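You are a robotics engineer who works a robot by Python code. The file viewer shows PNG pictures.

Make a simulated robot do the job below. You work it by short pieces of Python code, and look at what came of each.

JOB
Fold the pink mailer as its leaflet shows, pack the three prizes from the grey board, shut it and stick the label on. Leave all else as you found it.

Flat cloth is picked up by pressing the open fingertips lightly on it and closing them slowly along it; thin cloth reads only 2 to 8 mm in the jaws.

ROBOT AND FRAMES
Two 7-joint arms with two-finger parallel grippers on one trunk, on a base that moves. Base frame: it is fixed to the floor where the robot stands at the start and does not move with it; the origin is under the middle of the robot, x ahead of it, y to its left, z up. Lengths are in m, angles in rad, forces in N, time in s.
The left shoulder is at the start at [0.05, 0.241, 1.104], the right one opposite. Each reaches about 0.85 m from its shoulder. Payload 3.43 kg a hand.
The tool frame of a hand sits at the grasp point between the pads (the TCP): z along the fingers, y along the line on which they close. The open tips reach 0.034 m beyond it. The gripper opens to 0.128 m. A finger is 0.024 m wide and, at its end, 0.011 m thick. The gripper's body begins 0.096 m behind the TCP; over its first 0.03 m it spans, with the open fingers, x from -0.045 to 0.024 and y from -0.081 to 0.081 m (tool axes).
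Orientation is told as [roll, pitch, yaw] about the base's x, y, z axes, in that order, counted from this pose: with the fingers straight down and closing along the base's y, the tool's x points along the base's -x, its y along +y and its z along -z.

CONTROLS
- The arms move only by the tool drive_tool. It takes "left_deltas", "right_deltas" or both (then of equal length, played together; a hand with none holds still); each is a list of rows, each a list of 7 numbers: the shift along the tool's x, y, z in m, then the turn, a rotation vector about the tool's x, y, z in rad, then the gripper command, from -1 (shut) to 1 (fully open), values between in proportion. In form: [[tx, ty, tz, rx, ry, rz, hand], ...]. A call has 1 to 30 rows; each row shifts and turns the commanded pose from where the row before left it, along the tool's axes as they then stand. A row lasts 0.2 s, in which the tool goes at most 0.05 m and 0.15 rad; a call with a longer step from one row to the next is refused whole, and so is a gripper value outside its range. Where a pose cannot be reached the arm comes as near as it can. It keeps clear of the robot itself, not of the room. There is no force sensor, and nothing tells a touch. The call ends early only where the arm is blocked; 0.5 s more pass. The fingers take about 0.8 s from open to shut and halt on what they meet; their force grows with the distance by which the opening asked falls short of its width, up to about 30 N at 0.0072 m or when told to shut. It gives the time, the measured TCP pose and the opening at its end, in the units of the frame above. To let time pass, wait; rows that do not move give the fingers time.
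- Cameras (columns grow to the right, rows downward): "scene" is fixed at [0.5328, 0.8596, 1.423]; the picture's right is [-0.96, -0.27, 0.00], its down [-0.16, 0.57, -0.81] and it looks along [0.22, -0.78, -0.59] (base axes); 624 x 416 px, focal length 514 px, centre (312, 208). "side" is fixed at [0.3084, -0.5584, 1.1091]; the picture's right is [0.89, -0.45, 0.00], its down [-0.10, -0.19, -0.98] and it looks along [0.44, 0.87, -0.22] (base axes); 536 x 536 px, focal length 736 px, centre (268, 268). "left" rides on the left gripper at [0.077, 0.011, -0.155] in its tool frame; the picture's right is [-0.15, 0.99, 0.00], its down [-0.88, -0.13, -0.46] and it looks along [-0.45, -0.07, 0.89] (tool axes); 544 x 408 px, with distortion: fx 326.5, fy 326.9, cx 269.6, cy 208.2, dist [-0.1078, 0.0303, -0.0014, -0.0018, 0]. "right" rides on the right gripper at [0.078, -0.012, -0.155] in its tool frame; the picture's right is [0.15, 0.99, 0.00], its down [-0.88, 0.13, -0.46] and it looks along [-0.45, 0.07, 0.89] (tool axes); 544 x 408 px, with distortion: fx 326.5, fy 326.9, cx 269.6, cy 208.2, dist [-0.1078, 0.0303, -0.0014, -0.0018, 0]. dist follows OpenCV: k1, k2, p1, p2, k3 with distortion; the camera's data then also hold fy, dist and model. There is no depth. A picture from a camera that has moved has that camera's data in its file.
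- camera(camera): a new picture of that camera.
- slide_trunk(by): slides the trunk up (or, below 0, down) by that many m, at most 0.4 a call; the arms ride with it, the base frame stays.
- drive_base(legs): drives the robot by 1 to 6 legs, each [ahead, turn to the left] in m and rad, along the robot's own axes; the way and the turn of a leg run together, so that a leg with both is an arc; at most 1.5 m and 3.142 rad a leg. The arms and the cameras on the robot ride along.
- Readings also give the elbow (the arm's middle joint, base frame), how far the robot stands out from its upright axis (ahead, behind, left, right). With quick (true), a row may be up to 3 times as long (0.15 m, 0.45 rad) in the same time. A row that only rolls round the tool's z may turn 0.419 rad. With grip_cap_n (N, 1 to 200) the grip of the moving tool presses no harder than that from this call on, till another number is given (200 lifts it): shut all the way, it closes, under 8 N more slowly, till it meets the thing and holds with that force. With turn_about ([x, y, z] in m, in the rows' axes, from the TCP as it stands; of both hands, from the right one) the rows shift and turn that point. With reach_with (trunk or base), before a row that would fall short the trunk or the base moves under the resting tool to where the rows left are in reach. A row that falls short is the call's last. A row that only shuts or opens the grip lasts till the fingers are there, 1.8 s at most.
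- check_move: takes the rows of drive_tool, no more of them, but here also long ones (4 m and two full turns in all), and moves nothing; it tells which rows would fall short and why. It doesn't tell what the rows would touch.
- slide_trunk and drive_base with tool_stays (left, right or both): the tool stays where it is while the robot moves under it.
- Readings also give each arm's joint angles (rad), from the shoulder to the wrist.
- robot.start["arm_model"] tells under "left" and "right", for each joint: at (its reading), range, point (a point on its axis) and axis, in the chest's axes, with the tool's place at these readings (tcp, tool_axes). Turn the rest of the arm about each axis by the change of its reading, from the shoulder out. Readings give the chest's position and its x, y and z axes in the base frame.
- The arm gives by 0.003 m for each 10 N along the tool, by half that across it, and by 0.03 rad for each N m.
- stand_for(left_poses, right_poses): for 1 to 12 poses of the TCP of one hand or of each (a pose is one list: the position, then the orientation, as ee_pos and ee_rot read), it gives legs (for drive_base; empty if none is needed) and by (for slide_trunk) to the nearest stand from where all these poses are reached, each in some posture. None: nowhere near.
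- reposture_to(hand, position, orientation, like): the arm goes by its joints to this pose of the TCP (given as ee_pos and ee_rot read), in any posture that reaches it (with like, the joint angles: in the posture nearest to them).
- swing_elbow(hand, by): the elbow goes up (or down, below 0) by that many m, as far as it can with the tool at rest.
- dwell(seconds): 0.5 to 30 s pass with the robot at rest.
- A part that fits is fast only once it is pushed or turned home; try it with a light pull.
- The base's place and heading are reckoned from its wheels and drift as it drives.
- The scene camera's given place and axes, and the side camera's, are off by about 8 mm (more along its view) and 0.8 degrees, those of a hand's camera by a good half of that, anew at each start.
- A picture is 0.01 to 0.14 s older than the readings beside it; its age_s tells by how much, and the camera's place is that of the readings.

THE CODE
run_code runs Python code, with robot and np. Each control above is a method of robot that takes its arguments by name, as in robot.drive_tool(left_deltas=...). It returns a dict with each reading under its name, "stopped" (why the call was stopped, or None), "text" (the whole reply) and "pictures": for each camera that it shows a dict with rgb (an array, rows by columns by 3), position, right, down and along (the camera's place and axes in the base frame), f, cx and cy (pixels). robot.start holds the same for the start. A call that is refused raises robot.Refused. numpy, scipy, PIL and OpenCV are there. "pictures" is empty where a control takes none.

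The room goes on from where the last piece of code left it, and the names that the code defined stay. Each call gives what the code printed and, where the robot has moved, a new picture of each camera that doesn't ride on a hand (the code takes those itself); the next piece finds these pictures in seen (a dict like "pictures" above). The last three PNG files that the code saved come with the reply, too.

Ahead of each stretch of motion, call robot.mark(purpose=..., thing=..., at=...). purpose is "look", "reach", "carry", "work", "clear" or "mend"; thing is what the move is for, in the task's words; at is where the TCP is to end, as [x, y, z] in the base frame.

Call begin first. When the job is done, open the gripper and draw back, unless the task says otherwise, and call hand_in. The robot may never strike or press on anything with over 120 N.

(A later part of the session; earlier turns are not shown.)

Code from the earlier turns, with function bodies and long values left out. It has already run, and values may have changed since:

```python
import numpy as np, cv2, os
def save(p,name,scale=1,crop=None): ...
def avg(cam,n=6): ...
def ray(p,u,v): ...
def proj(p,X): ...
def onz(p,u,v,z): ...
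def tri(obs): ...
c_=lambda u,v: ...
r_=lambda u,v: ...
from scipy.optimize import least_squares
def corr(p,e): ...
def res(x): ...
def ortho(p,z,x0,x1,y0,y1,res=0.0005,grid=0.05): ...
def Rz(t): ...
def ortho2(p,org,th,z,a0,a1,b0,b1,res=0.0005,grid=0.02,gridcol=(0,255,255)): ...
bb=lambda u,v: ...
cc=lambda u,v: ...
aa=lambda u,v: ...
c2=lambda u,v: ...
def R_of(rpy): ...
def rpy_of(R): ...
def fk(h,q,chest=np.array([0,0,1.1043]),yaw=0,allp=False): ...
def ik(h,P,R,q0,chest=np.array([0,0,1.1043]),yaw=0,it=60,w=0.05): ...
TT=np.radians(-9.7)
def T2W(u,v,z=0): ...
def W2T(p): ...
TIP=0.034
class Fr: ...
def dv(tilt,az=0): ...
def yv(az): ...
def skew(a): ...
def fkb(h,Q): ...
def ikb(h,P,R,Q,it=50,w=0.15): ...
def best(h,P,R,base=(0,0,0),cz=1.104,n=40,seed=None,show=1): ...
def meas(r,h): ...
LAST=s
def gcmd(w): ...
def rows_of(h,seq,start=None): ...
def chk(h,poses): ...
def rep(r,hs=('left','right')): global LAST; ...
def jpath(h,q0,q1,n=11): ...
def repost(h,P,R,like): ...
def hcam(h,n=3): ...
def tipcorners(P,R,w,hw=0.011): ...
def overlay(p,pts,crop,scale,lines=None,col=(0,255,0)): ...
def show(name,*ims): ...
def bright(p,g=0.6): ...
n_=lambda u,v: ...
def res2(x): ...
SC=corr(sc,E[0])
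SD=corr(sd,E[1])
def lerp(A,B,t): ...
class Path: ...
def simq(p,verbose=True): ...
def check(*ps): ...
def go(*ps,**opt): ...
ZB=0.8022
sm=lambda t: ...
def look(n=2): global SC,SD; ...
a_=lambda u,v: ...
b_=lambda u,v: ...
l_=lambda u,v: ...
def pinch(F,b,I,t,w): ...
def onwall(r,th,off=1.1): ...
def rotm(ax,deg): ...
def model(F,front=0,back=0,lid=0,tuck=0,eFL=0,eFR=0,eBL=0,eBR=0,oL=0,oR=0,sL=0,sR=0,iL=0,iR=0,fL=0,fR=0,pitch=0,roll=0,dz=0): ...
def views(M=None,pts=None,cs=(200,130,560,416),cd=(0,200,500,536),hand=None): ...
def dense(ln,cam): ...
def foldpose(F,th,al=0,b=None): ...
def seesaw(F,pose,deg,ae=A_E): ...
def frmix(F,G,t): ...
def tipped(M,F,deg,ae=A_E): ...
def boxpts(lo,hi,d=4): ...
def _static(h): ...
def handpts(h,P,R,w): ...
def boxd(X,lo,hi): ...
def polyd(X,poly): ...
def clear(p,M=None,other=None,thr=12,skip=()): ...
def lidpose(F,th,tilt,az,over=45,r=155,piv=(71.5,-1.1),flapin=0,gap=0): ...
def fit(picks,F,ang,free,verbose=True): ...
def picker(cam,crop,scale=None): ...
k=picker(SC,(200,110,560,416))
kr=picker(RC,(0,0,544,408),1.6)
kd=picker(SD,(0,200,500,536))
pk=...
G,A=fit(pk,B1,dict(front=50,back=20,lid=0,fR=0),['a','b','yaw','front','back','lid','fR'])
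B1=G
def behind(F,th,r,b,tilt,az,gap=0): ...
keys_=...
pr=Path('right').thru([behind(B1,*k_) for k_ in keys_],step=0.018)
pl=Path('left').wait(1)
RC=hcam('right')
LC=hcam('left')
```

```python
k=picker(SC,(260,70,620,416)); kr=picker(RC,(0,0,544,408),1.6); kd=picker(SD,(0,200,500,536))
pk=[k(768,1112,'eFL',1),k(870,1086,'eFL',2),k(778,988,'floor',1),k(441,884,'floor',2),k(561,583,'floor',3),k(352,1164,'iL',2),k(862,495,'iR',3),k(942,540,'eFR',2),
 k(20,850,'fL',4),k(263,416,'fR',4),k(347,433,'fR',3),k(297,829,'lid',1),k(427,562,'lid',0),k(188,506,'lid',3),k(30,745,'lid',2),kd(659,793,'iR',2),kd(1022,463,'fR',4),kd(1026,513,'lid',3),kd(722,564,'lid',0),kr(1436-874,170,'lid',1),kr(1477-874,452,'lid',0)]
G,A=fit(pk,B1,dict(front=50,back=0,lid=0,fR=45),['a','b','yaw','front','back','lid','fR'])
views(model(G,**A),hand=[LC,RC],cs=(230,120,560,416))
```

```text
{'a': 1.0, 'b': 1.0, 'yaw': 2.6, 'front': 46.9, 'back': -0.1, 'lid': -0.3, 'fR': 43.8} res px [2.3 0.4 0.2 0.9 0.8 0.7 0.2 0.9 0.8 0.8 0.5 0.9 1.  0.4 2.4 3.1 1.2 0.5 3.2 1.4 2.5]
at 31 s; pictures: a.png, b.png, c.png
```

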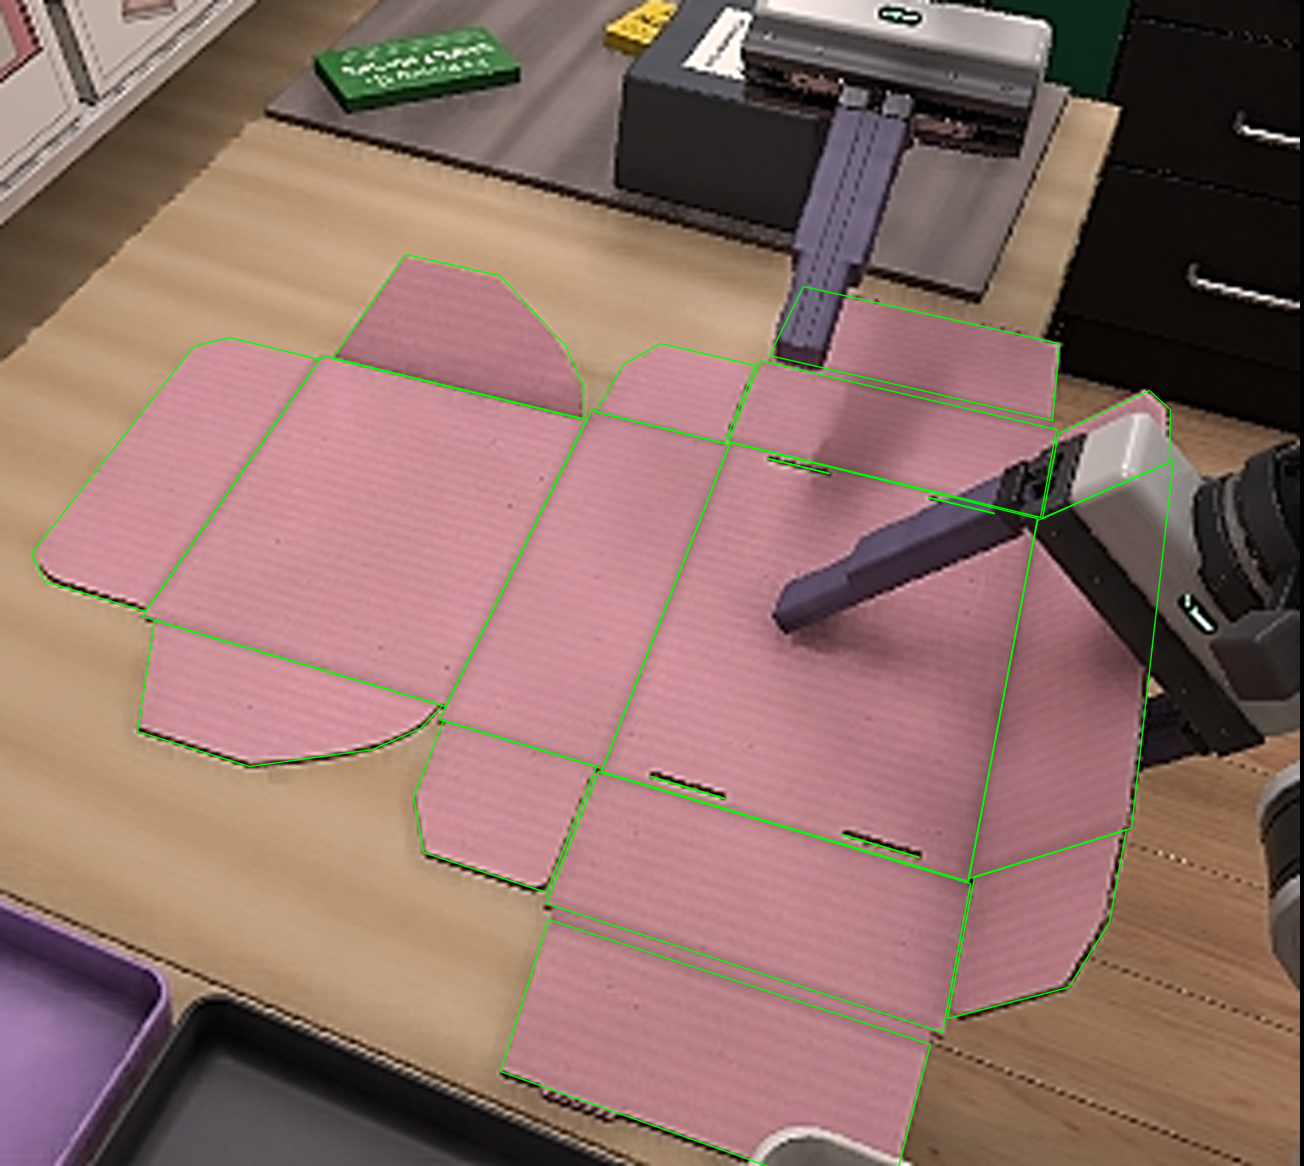

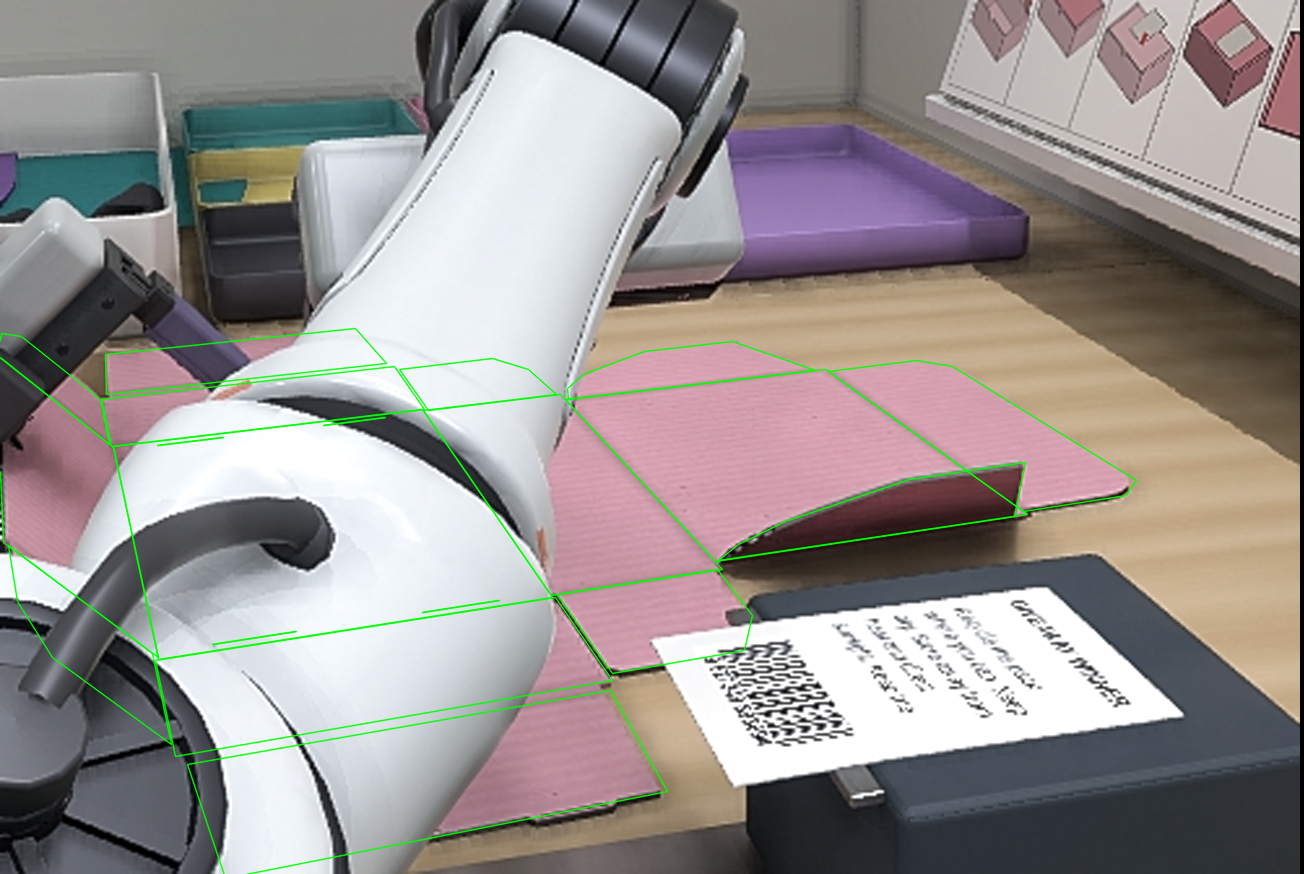

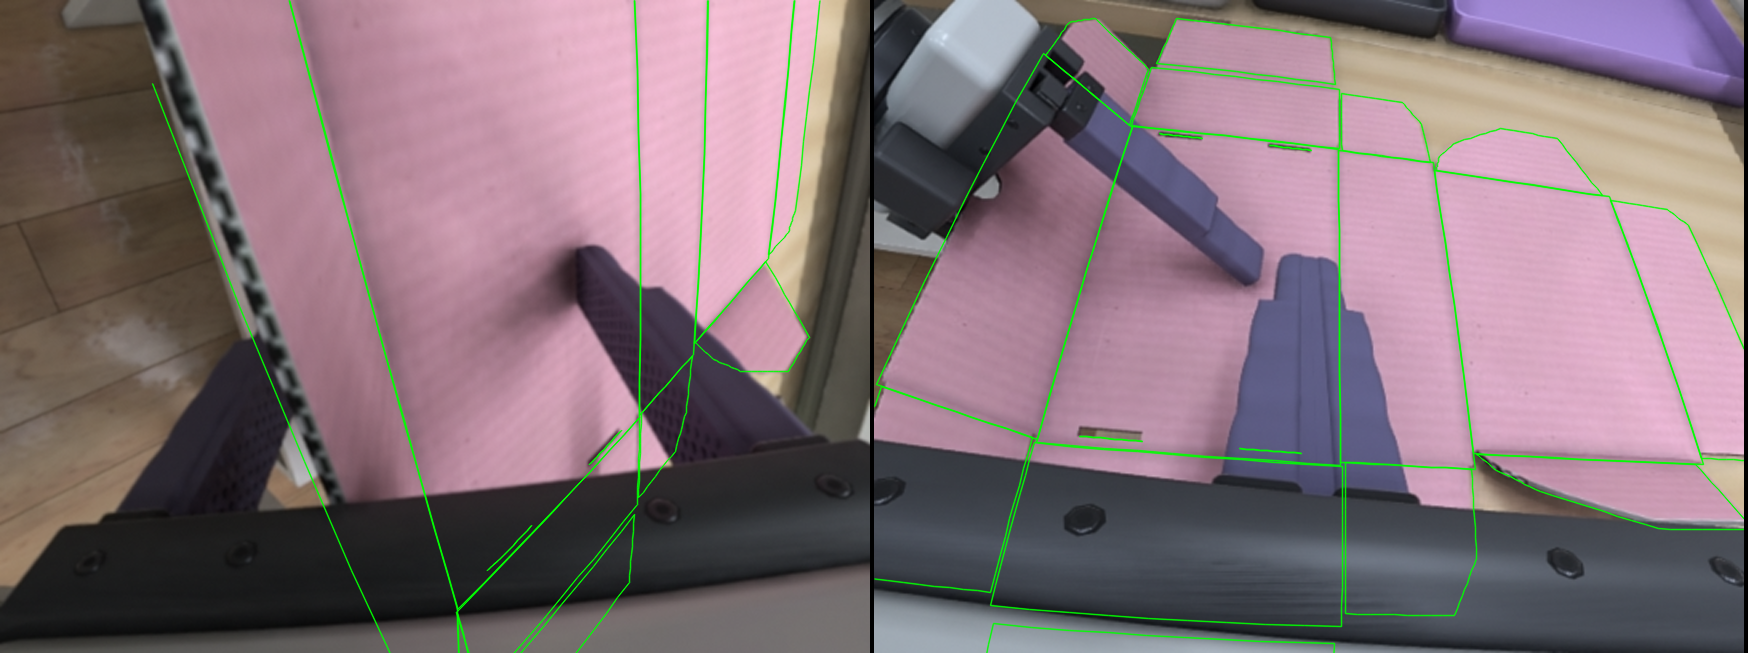

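```python
B1=G; SD0=SD; RC0=RC; LC0=LC
r=robot.dwell(seconds=3.0); rep(r); look(); RC=hcam('right'); LC=hcam('left')
M=model(G,**A); ln=list(M.values())
show('a.png',overlay(SD0,None,(260,350,420,430),5,ln),overlay(SD,None,(260,350,420,430),5,ln))
show('b.png',overlay(LC0,None,(60,0,544,330),1.7,dense(ln,LC0)),overlay(LC,None,(60,0,544,330),1.7,dense(ln,LC)))
```

```text
left t 34.3 err mm [-0.7 -1.2  4.2] rot [ 0.001 -0.014  0.002] open 0.1013 q [ 1.45  0.99 -1.99  2.31  0.35 -1.11 -0.01]
right t 34.3 err mm [-1.3 -0.1  1.1] rot [-0.003  0.     0.   ] open 0.0001 q [ 1.08  0.4  -1.08  1.52 -1.54  0.91 -0.59]
chest [-0.0007, 0.0002, 1.1022]
at 34 s; pictures: scene, side, a.png, b.png
```

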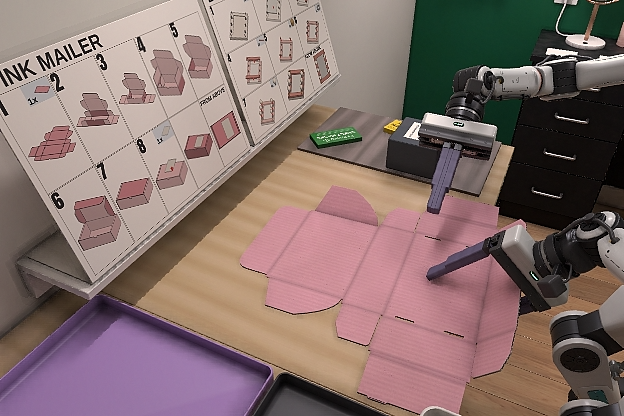

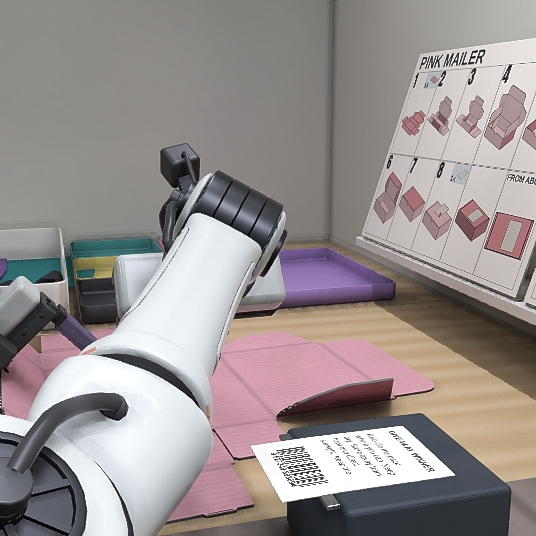

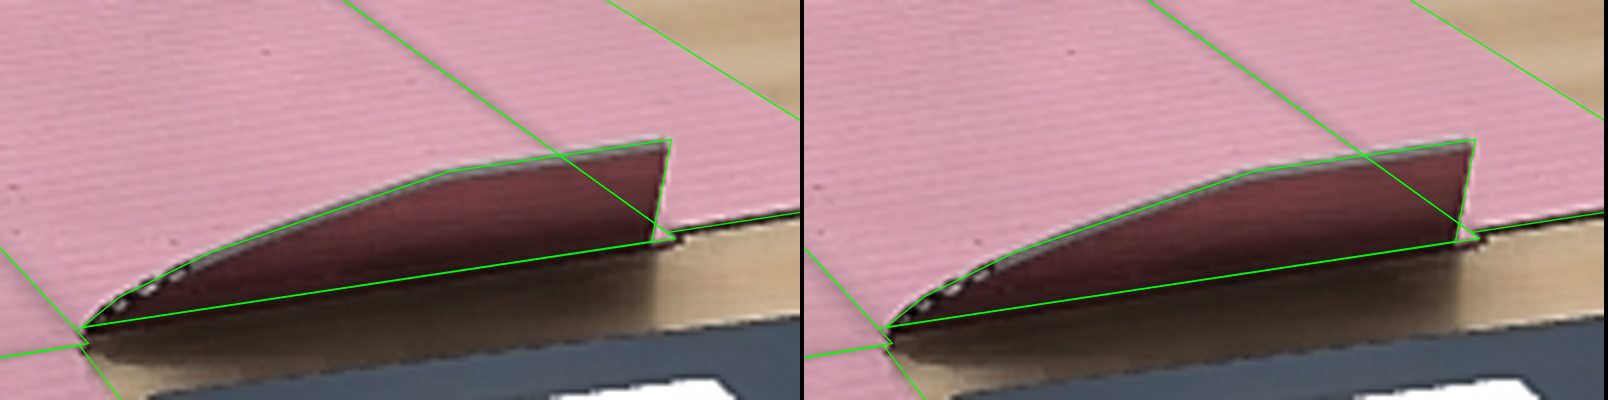

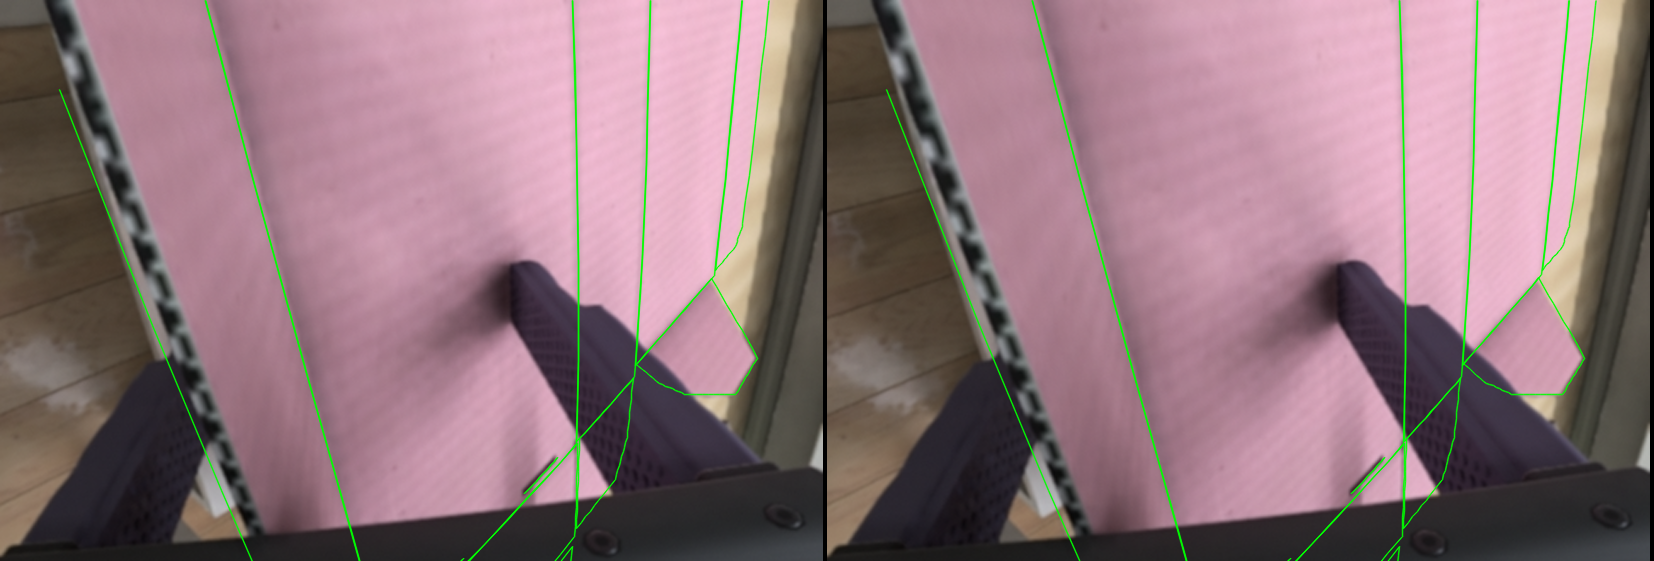

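```python
print('edge',[np.round(B1.inv(T2W(0.4175,v,ZB))) for v in (0.15,0.265,0.38)], np.degrees(B1.th-TT))
BT=Fr(B1.c,TT); aET=BT.inv(T2W(0.4175,0.265,ZB))[0]
pl=Path('left').thru([pinch(B1,0,(15,14),40,100),pinch(B1,0,(-55,16),25,100),pinch(B1,0,(-62,4),22,100)],step=0.028).to(pinch(B1,0,(-61.5,-7.5),22,100),step=0.004)
pre=B1.tip(196,-165,62,dv(50,65),-yv(65))
pr=Path('right').thru([B1.tip(85,-165,110,dv(55,80),-yv(80)),B1.tip(170,-205,105,dv(48,68),-yv(68)),pre],step=0.035)
Mt=tipped(model(B1,front=48,back=-2.5,lid=-0.7,fR=44),BT,16,aET)
print(np.round([B1.inv(x) for x in Mt['fR']]))
clear(pr,Mt,other=pl,thr=15); clear(pl,model(B1,front=48),other=False); check(pl,pr)
robot.mark(purpose='mend',thing='pink mailer, tipped again to free its lid',at=pl.cur[0].tolist())
r=go(pl,pr); look(); RC=hcam('right'); LC=hcam('left')
views(Mt,hand=[LC,RC],cs=(230,110,560,416))
```

```text
edge [array([ -48., -114.,    0.]), array([-41.,   0.,   0.]), array([-33., 115.,   0.])] 3.6961933193976044
[[ 135. -102.   48.]
 [ 137. -113.   59.]
 [ 148. -126.   75.]
 [ 184. -145.  103.]
 [ 233. -145.  114.]
 [ 264. -102.   77.]
 [ 135. -102.   48.]]
   left ('f+', 'floor') [(3, 4), (4, 0), (5, -1), (6, -1)]
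   left ('f+', 'front') [(3, 10), (4, 8), (5, 7), (6, 6)]
left 7 rows; model: worst margin 0.08 err 0.0000 end q [ 1.43  1.03 -1.75  2.42  0.92 -1.34 -0.19]
right 8 rows; model: worst margin 0.82 err 0.0000 end q [ 1.21  0.42 -1.15  1.2  -1.63  0.88 -0.45]
every row is in reach
left t 36.4 err mm [-0.8  0.1  2.5] rot [-0.003 -0.009 -0.001] open 0.1004 q [ 1.58  1.01 -1.93  2.42  0.91 -1.26 -0.13]
right t 36.4 err mm [ 0.9 -1.9  0.8] rot [-0.002  0.001  0.002] open 0.0001 q [ 1.18  0.41 -1.09  1.2  -1.67  0.91 -0.46]
chest [0.0005, -0.0002, 1.1057]
at 36 s; pictures: scene, side, a.png, b.png, c.png
```

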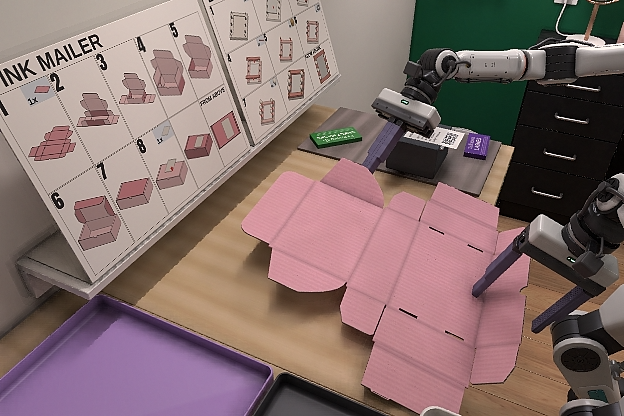

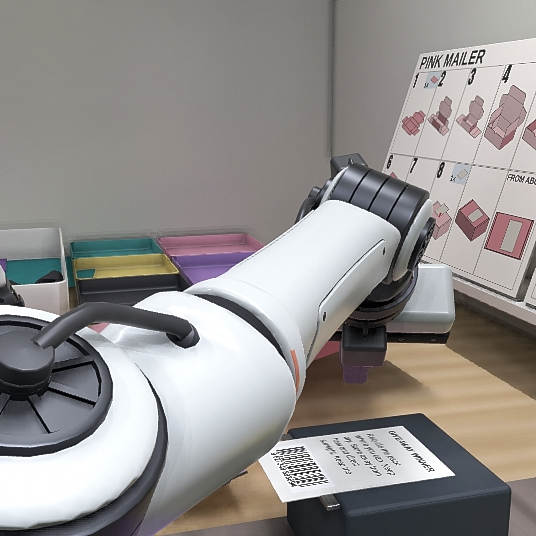

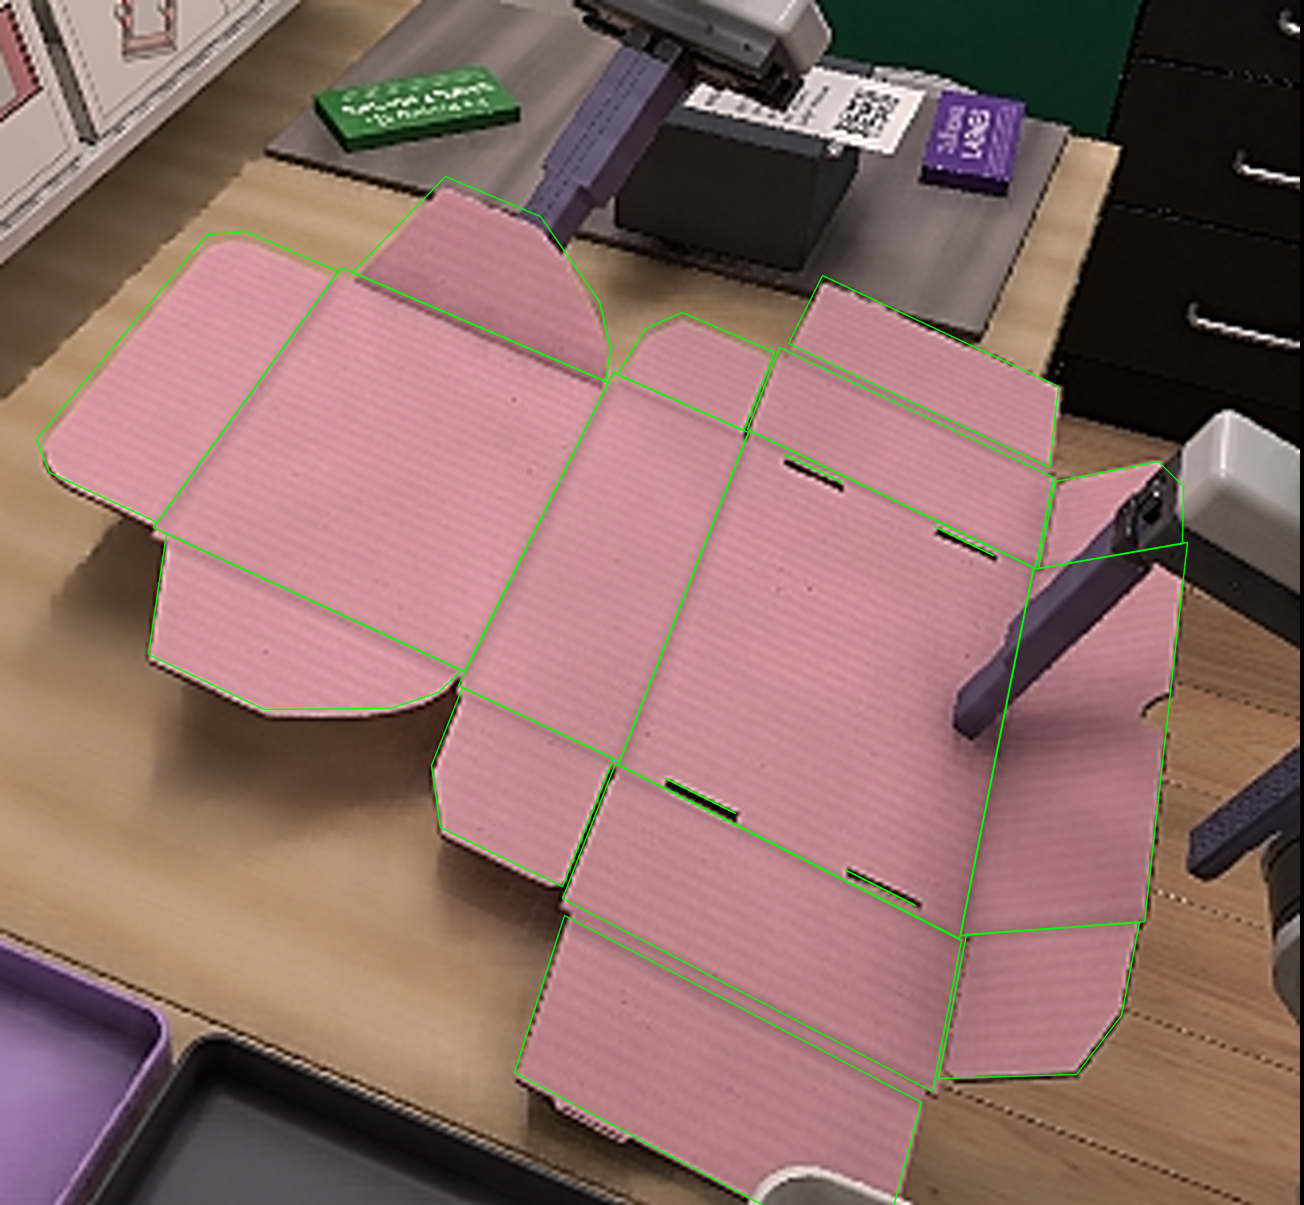

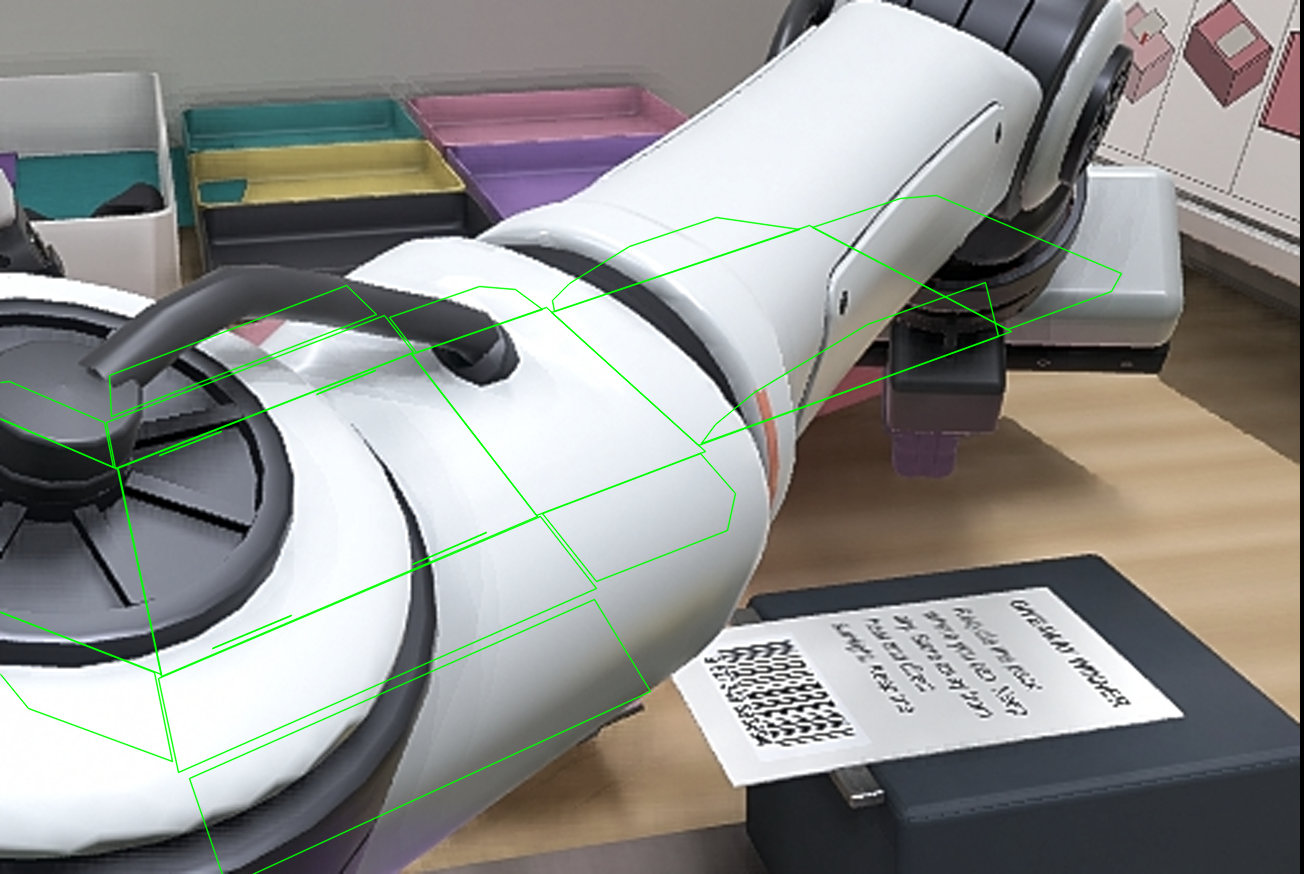

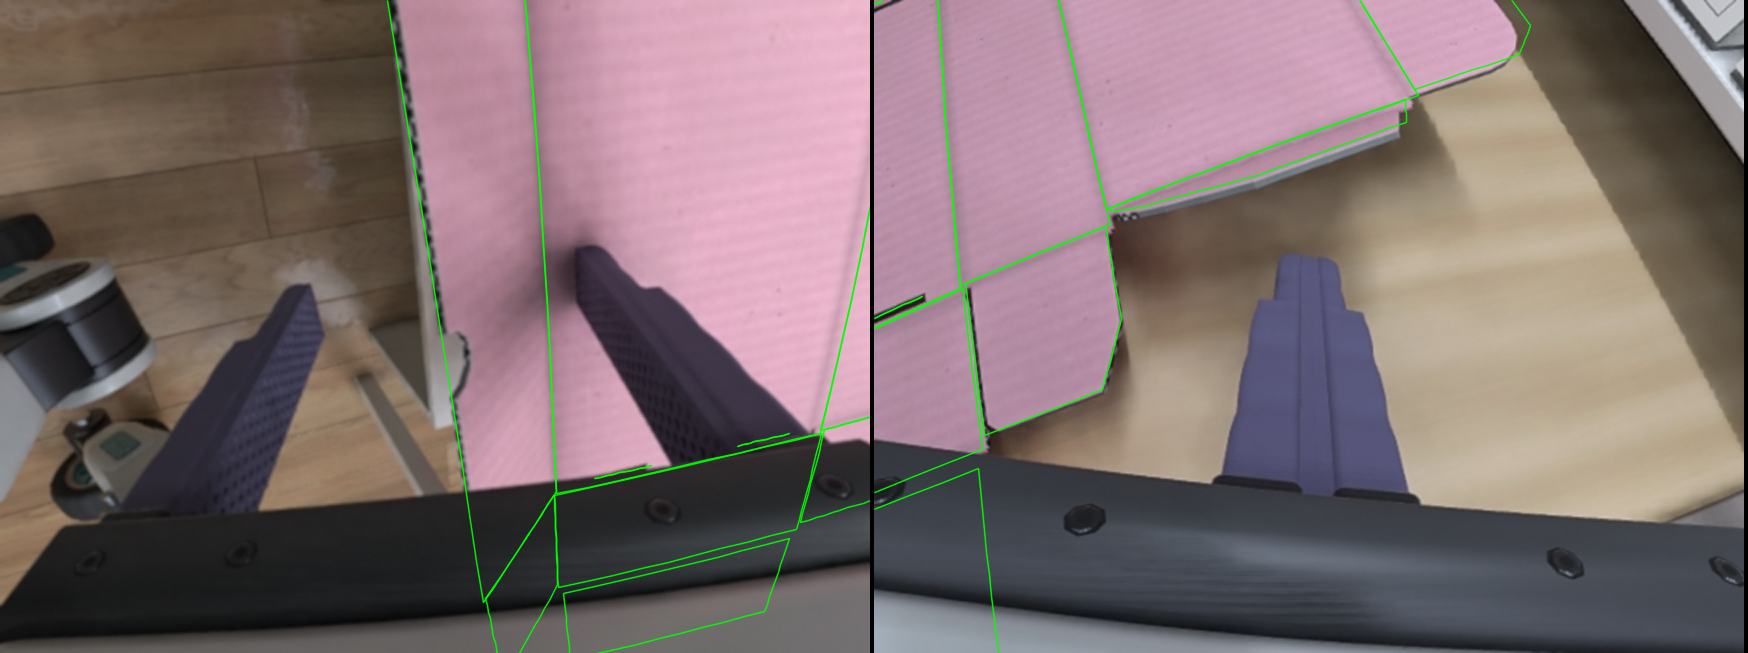

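```python
hook=B1.tip(194,-75,16,dv(57,70),-yv(70))
pr=Path('right').thru([B1.tip(190,-125,28,dv(54,68),-yv(68)),hook],step=0.025)
n0=len(pr)
pl=Path('left').wait(n0)
pl.thru([pinch(B1,0,(-55,12),28,110),pinch(B1,0,(-6,24),48,128),pinch(B1,0,(0,8),52,128)],ws=[0.11,0.128,0.128],step=0.028).to(pinch(B1,0,(0,-5.5),52,128),step=0.005)
Mt=tipped(model(B1,front=48,back=-2.5,lid=-0.7,fR=43),BT,15.5,aET)
clear(pr,Mt,other=pl,thr=10); clear(pl,model(B1,front=48),other=False,thr=8); check(pl,pr)
robot.mark(purpose='reach',thing='lid and back wall of the mailer',at=hook[0].tolist())
r=go(pl,pr); look(); RC=hcam('right'); LC=hcam('left')
views(model(B1,front=48,back=23,lid=9,fR=43),hand=[LC,RC],cs=(230,110,560,416))
```

```text
right ('f-', 'lid') [(3, 8), (4, -1)]
   right ('f-', 'fR') [(3, 7), (4, -1)]
   right ('f+', 'table') [(4, 8)]
   right ('f+', 'lid') [(4, 5)]
   right ('f+', 'fR') [(4, 5)]
   right ('f-', 'table') [(4, 8)]
   left ('f+', 'floor') [(0, -1), (1, -1), (2, -1), (3, -1), (4, -1), (9, 8), (10, 3), (11, -1), (12, -1)]
   left ('f+', 'front') [(0, 6), (1, 6), (2, 6), (3, 6), (4, 6)]
   left ('body', 'front') [(10, 8), (11, 5), (12, 3)]
   left ('f+', 'table') [(10, 6), (11, 1), (12, -3)]
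left 13 rows; model: worst margin 0.02 err 0.0000 end q [ 0.93  1.03 -1.72  2.34 -0.12 -1.23  0.05]
right 5 rows; model: worst margin 0.57 err 0.0000 end q [ 1.11  0.17 -1.1   0.92 -1.54  0.74 -0.77]
every row is in reach
left t 39.3 err mm [-0.5 -0.7  8.9] rot [-0.005 -0.028  0.002] open 0.128 q [ 1.25  0.97 -2.07  2.35 -0.13 -1.27  0.25]
right t 39.3 err mm [ 0.3 -0.5  1.8] rot [ 0.001  0.001 -0.007] open 0.0001 q [ 1.09  0.16 -1.06  0.91 -1.58  0.75 -0.76]
chest [-0.0011, -0.0009, 1.1037]
at 39 s; pictures: scene, side, a.png, b.png, c.png
```

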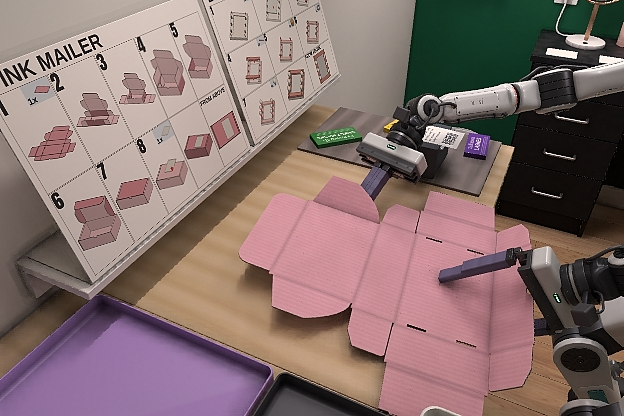

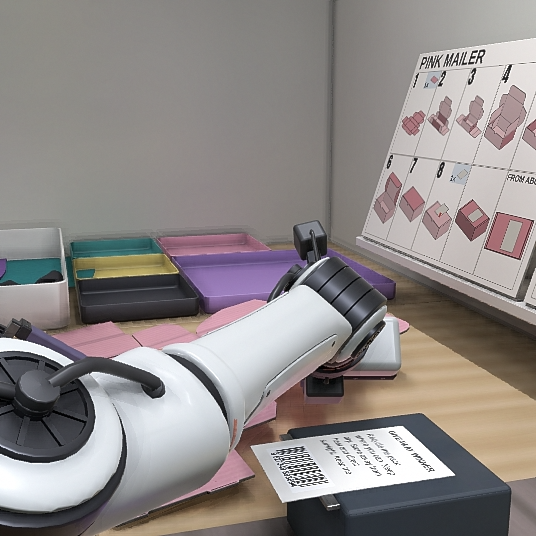

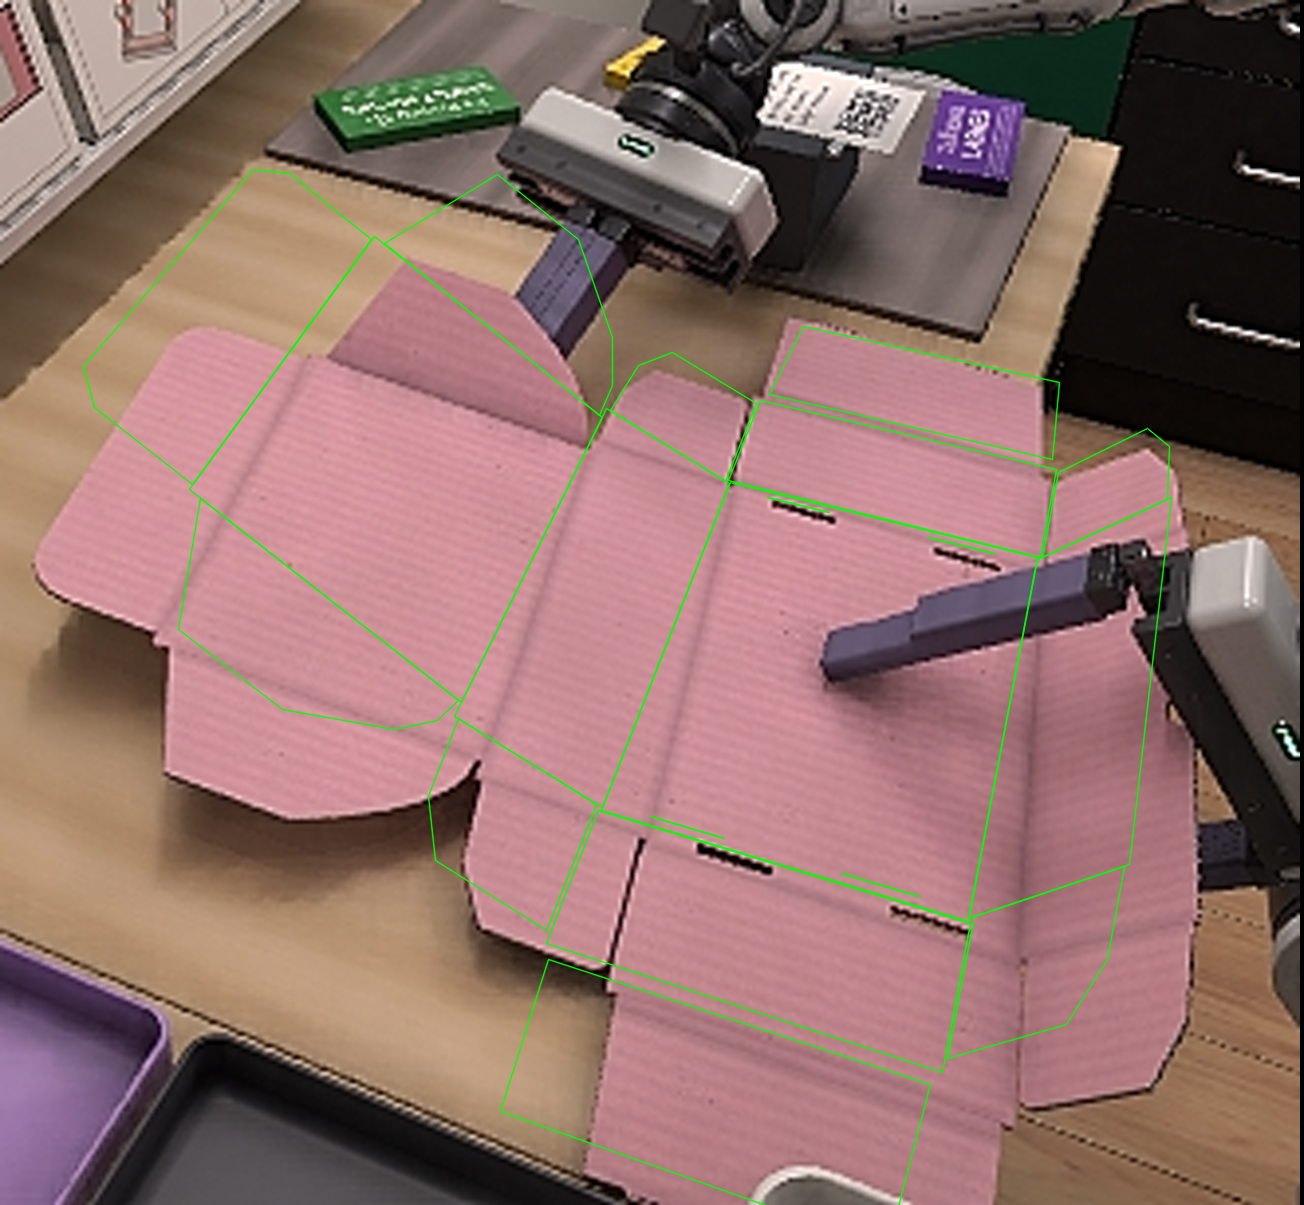

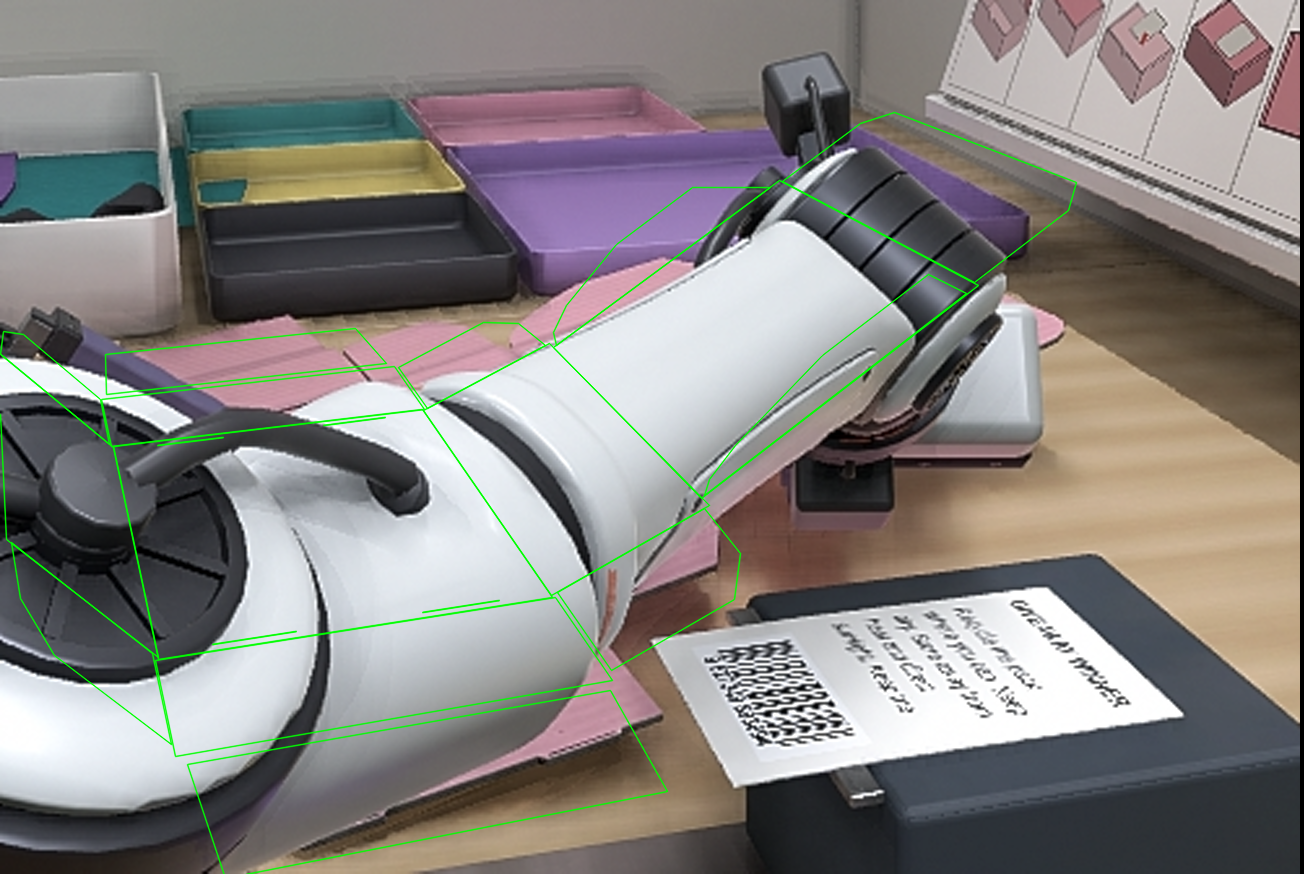

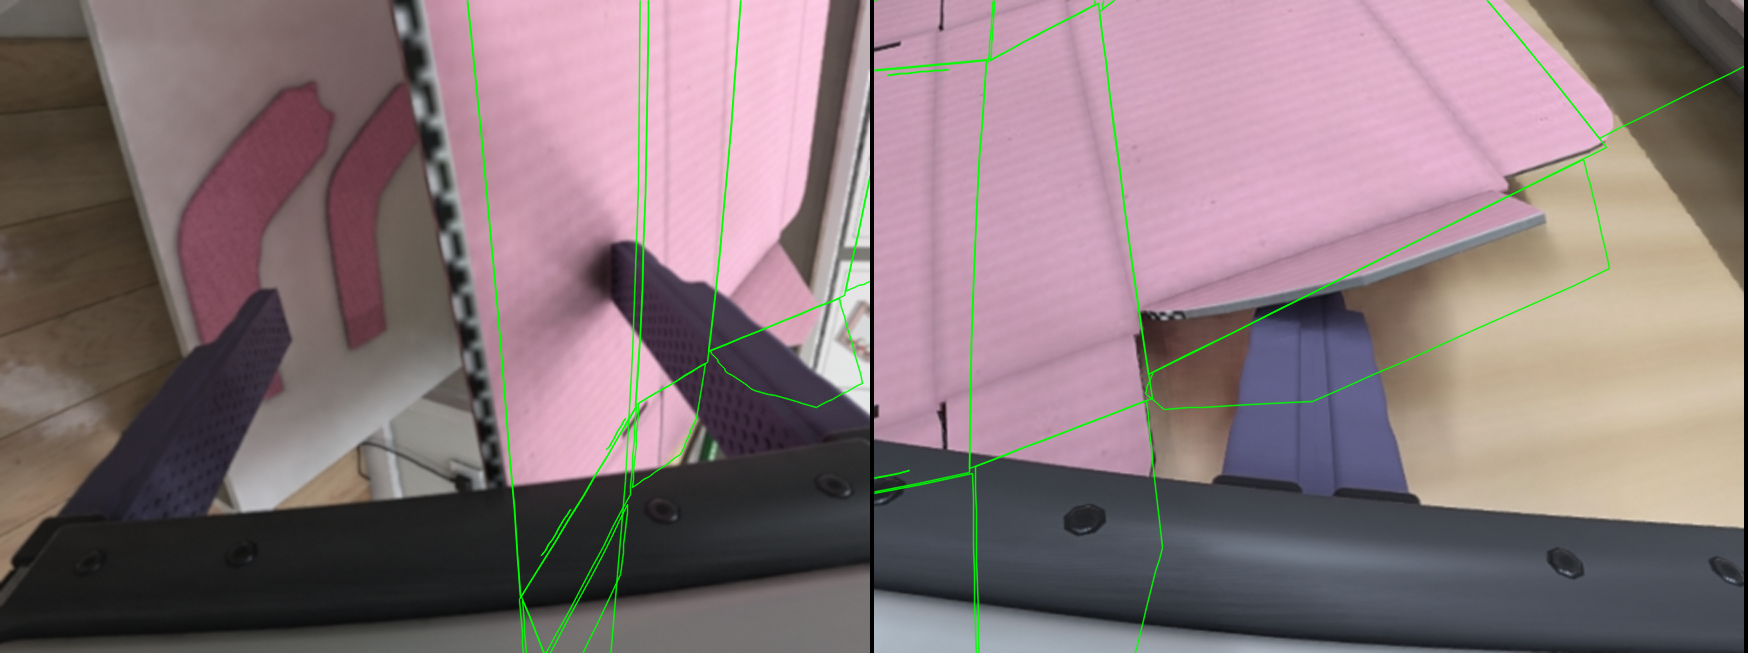

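```python
k=picker(SC,(230,110,560,416)); kr=picker(RC,(0,0,544,408),1.6); kd=picker(SD,(0,200,500,536))
pk=[k(1023,1107,'eFL',1),k(1152,1088,'eFL',2),k(1023,960,'floor',1),k(641,838,'floor',2),k(730,487,'floor',3),k(584,1172,'iL',2),k(787,320,'iR',2),k(1043,382,'iR',3),k(1150,450,'eFR',2),
 k(165,772,'fL',4),k(290,818,'fL',3),k(407,261,'fR',4),k(479,762,'lid',1),k(588,447,'lid',0),k(305,354,'lid',3),k(155,640,'lid',2),k(478,928,'eBL',2),k(655,371,'eBR',2),kd(662,716,'iR',2),kd(288,318,'iL',2),kd(666,260,'fL',4),kr(1545-874,217,'fR',4),kr(1505-874,186,'lid',3),kr(1139-874,314,'lid',0),kr(942-874,402,'floor',3),kr(941-874,30,'floor',2)]
G,A=fit(pk,B1,dict(front=45,back=10,lid=0,fR=45,pitch=5),['a','b','yaw','dz','pitch','roll','front','back','lid','fR','oL'])
M=model(G,**A); print(np.degrees(G.th-TT),W2T(G.c))
for n in ('floor','iL','iR','front'): print(n,np.round([W2T(x)*1000-(0,0,ZB*1000) for x in M[n][:4]]).tolist())
for h in ('left','right'): print(h,np.round([G.inv(x) for x in tipcorners(*meas(LAST,h),LAST[h+'_opening'])]).tolist())
views(M,hand=[LC,RC],cs=(230,110,560,416))
```

```text
{'a': -12.6, 'b': 13.2, 'yaw': 4.5, 'dz': 3.8, 'pitch': 5.1, 'roll': -0.9, 'front': 43.2, 'back': 4.4, 'lid': 1.5, 'fR': 46.0, 'oL': -0.0} res px [1.4 1.1 0.9 2.  0.8 1.9 0.4 0.8 0.9 1.5 2.1 1.2 1.3 1.7 1.6 1.1 1.2 0.9 2.1 1.1 2.4 1.9 2.9 0.6 3.8 1.4]
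8.232475058240217 [0.4445 0.2796 0.8022]
floor [[390.0, 159.0, -2.0], [358.0, 380.0, -5.0], [499.0, 401.0, 7.0], [531.0, 179.0, 11.0]]
iL [[349.0, 457.0, -6.0], [486.0, 477.0, 6.0], [473.0, 543.0, 5.0], [343.0, 524.0, -7.0]]
iR [[403.0, 83.0, -1.0], [540.0, 102.0, 12.0], [546.0, 35.0, 12.0], [416.0, 16.0, 1.0]]
front [[390.0, 160.0, -2.0], [358.0, 379.0, -5.0], [305.0, 372.0, 37.0], [336.0, 153.0, 41.0]]
left [[-65.0, 2.0, -98.0], [-66.0, -20.0, -98.0], [11.0, -4.0, 5.0], [9.0, -26.0, 5.0]]
right [[202.0, -99.0, 27.0], [197.0, -110.0, 9.0], [202.0, -99.0, 27.0], [197.0, -110.0, 9.0]]
at 39 s; pictures: a.png, b.png, c.png
```

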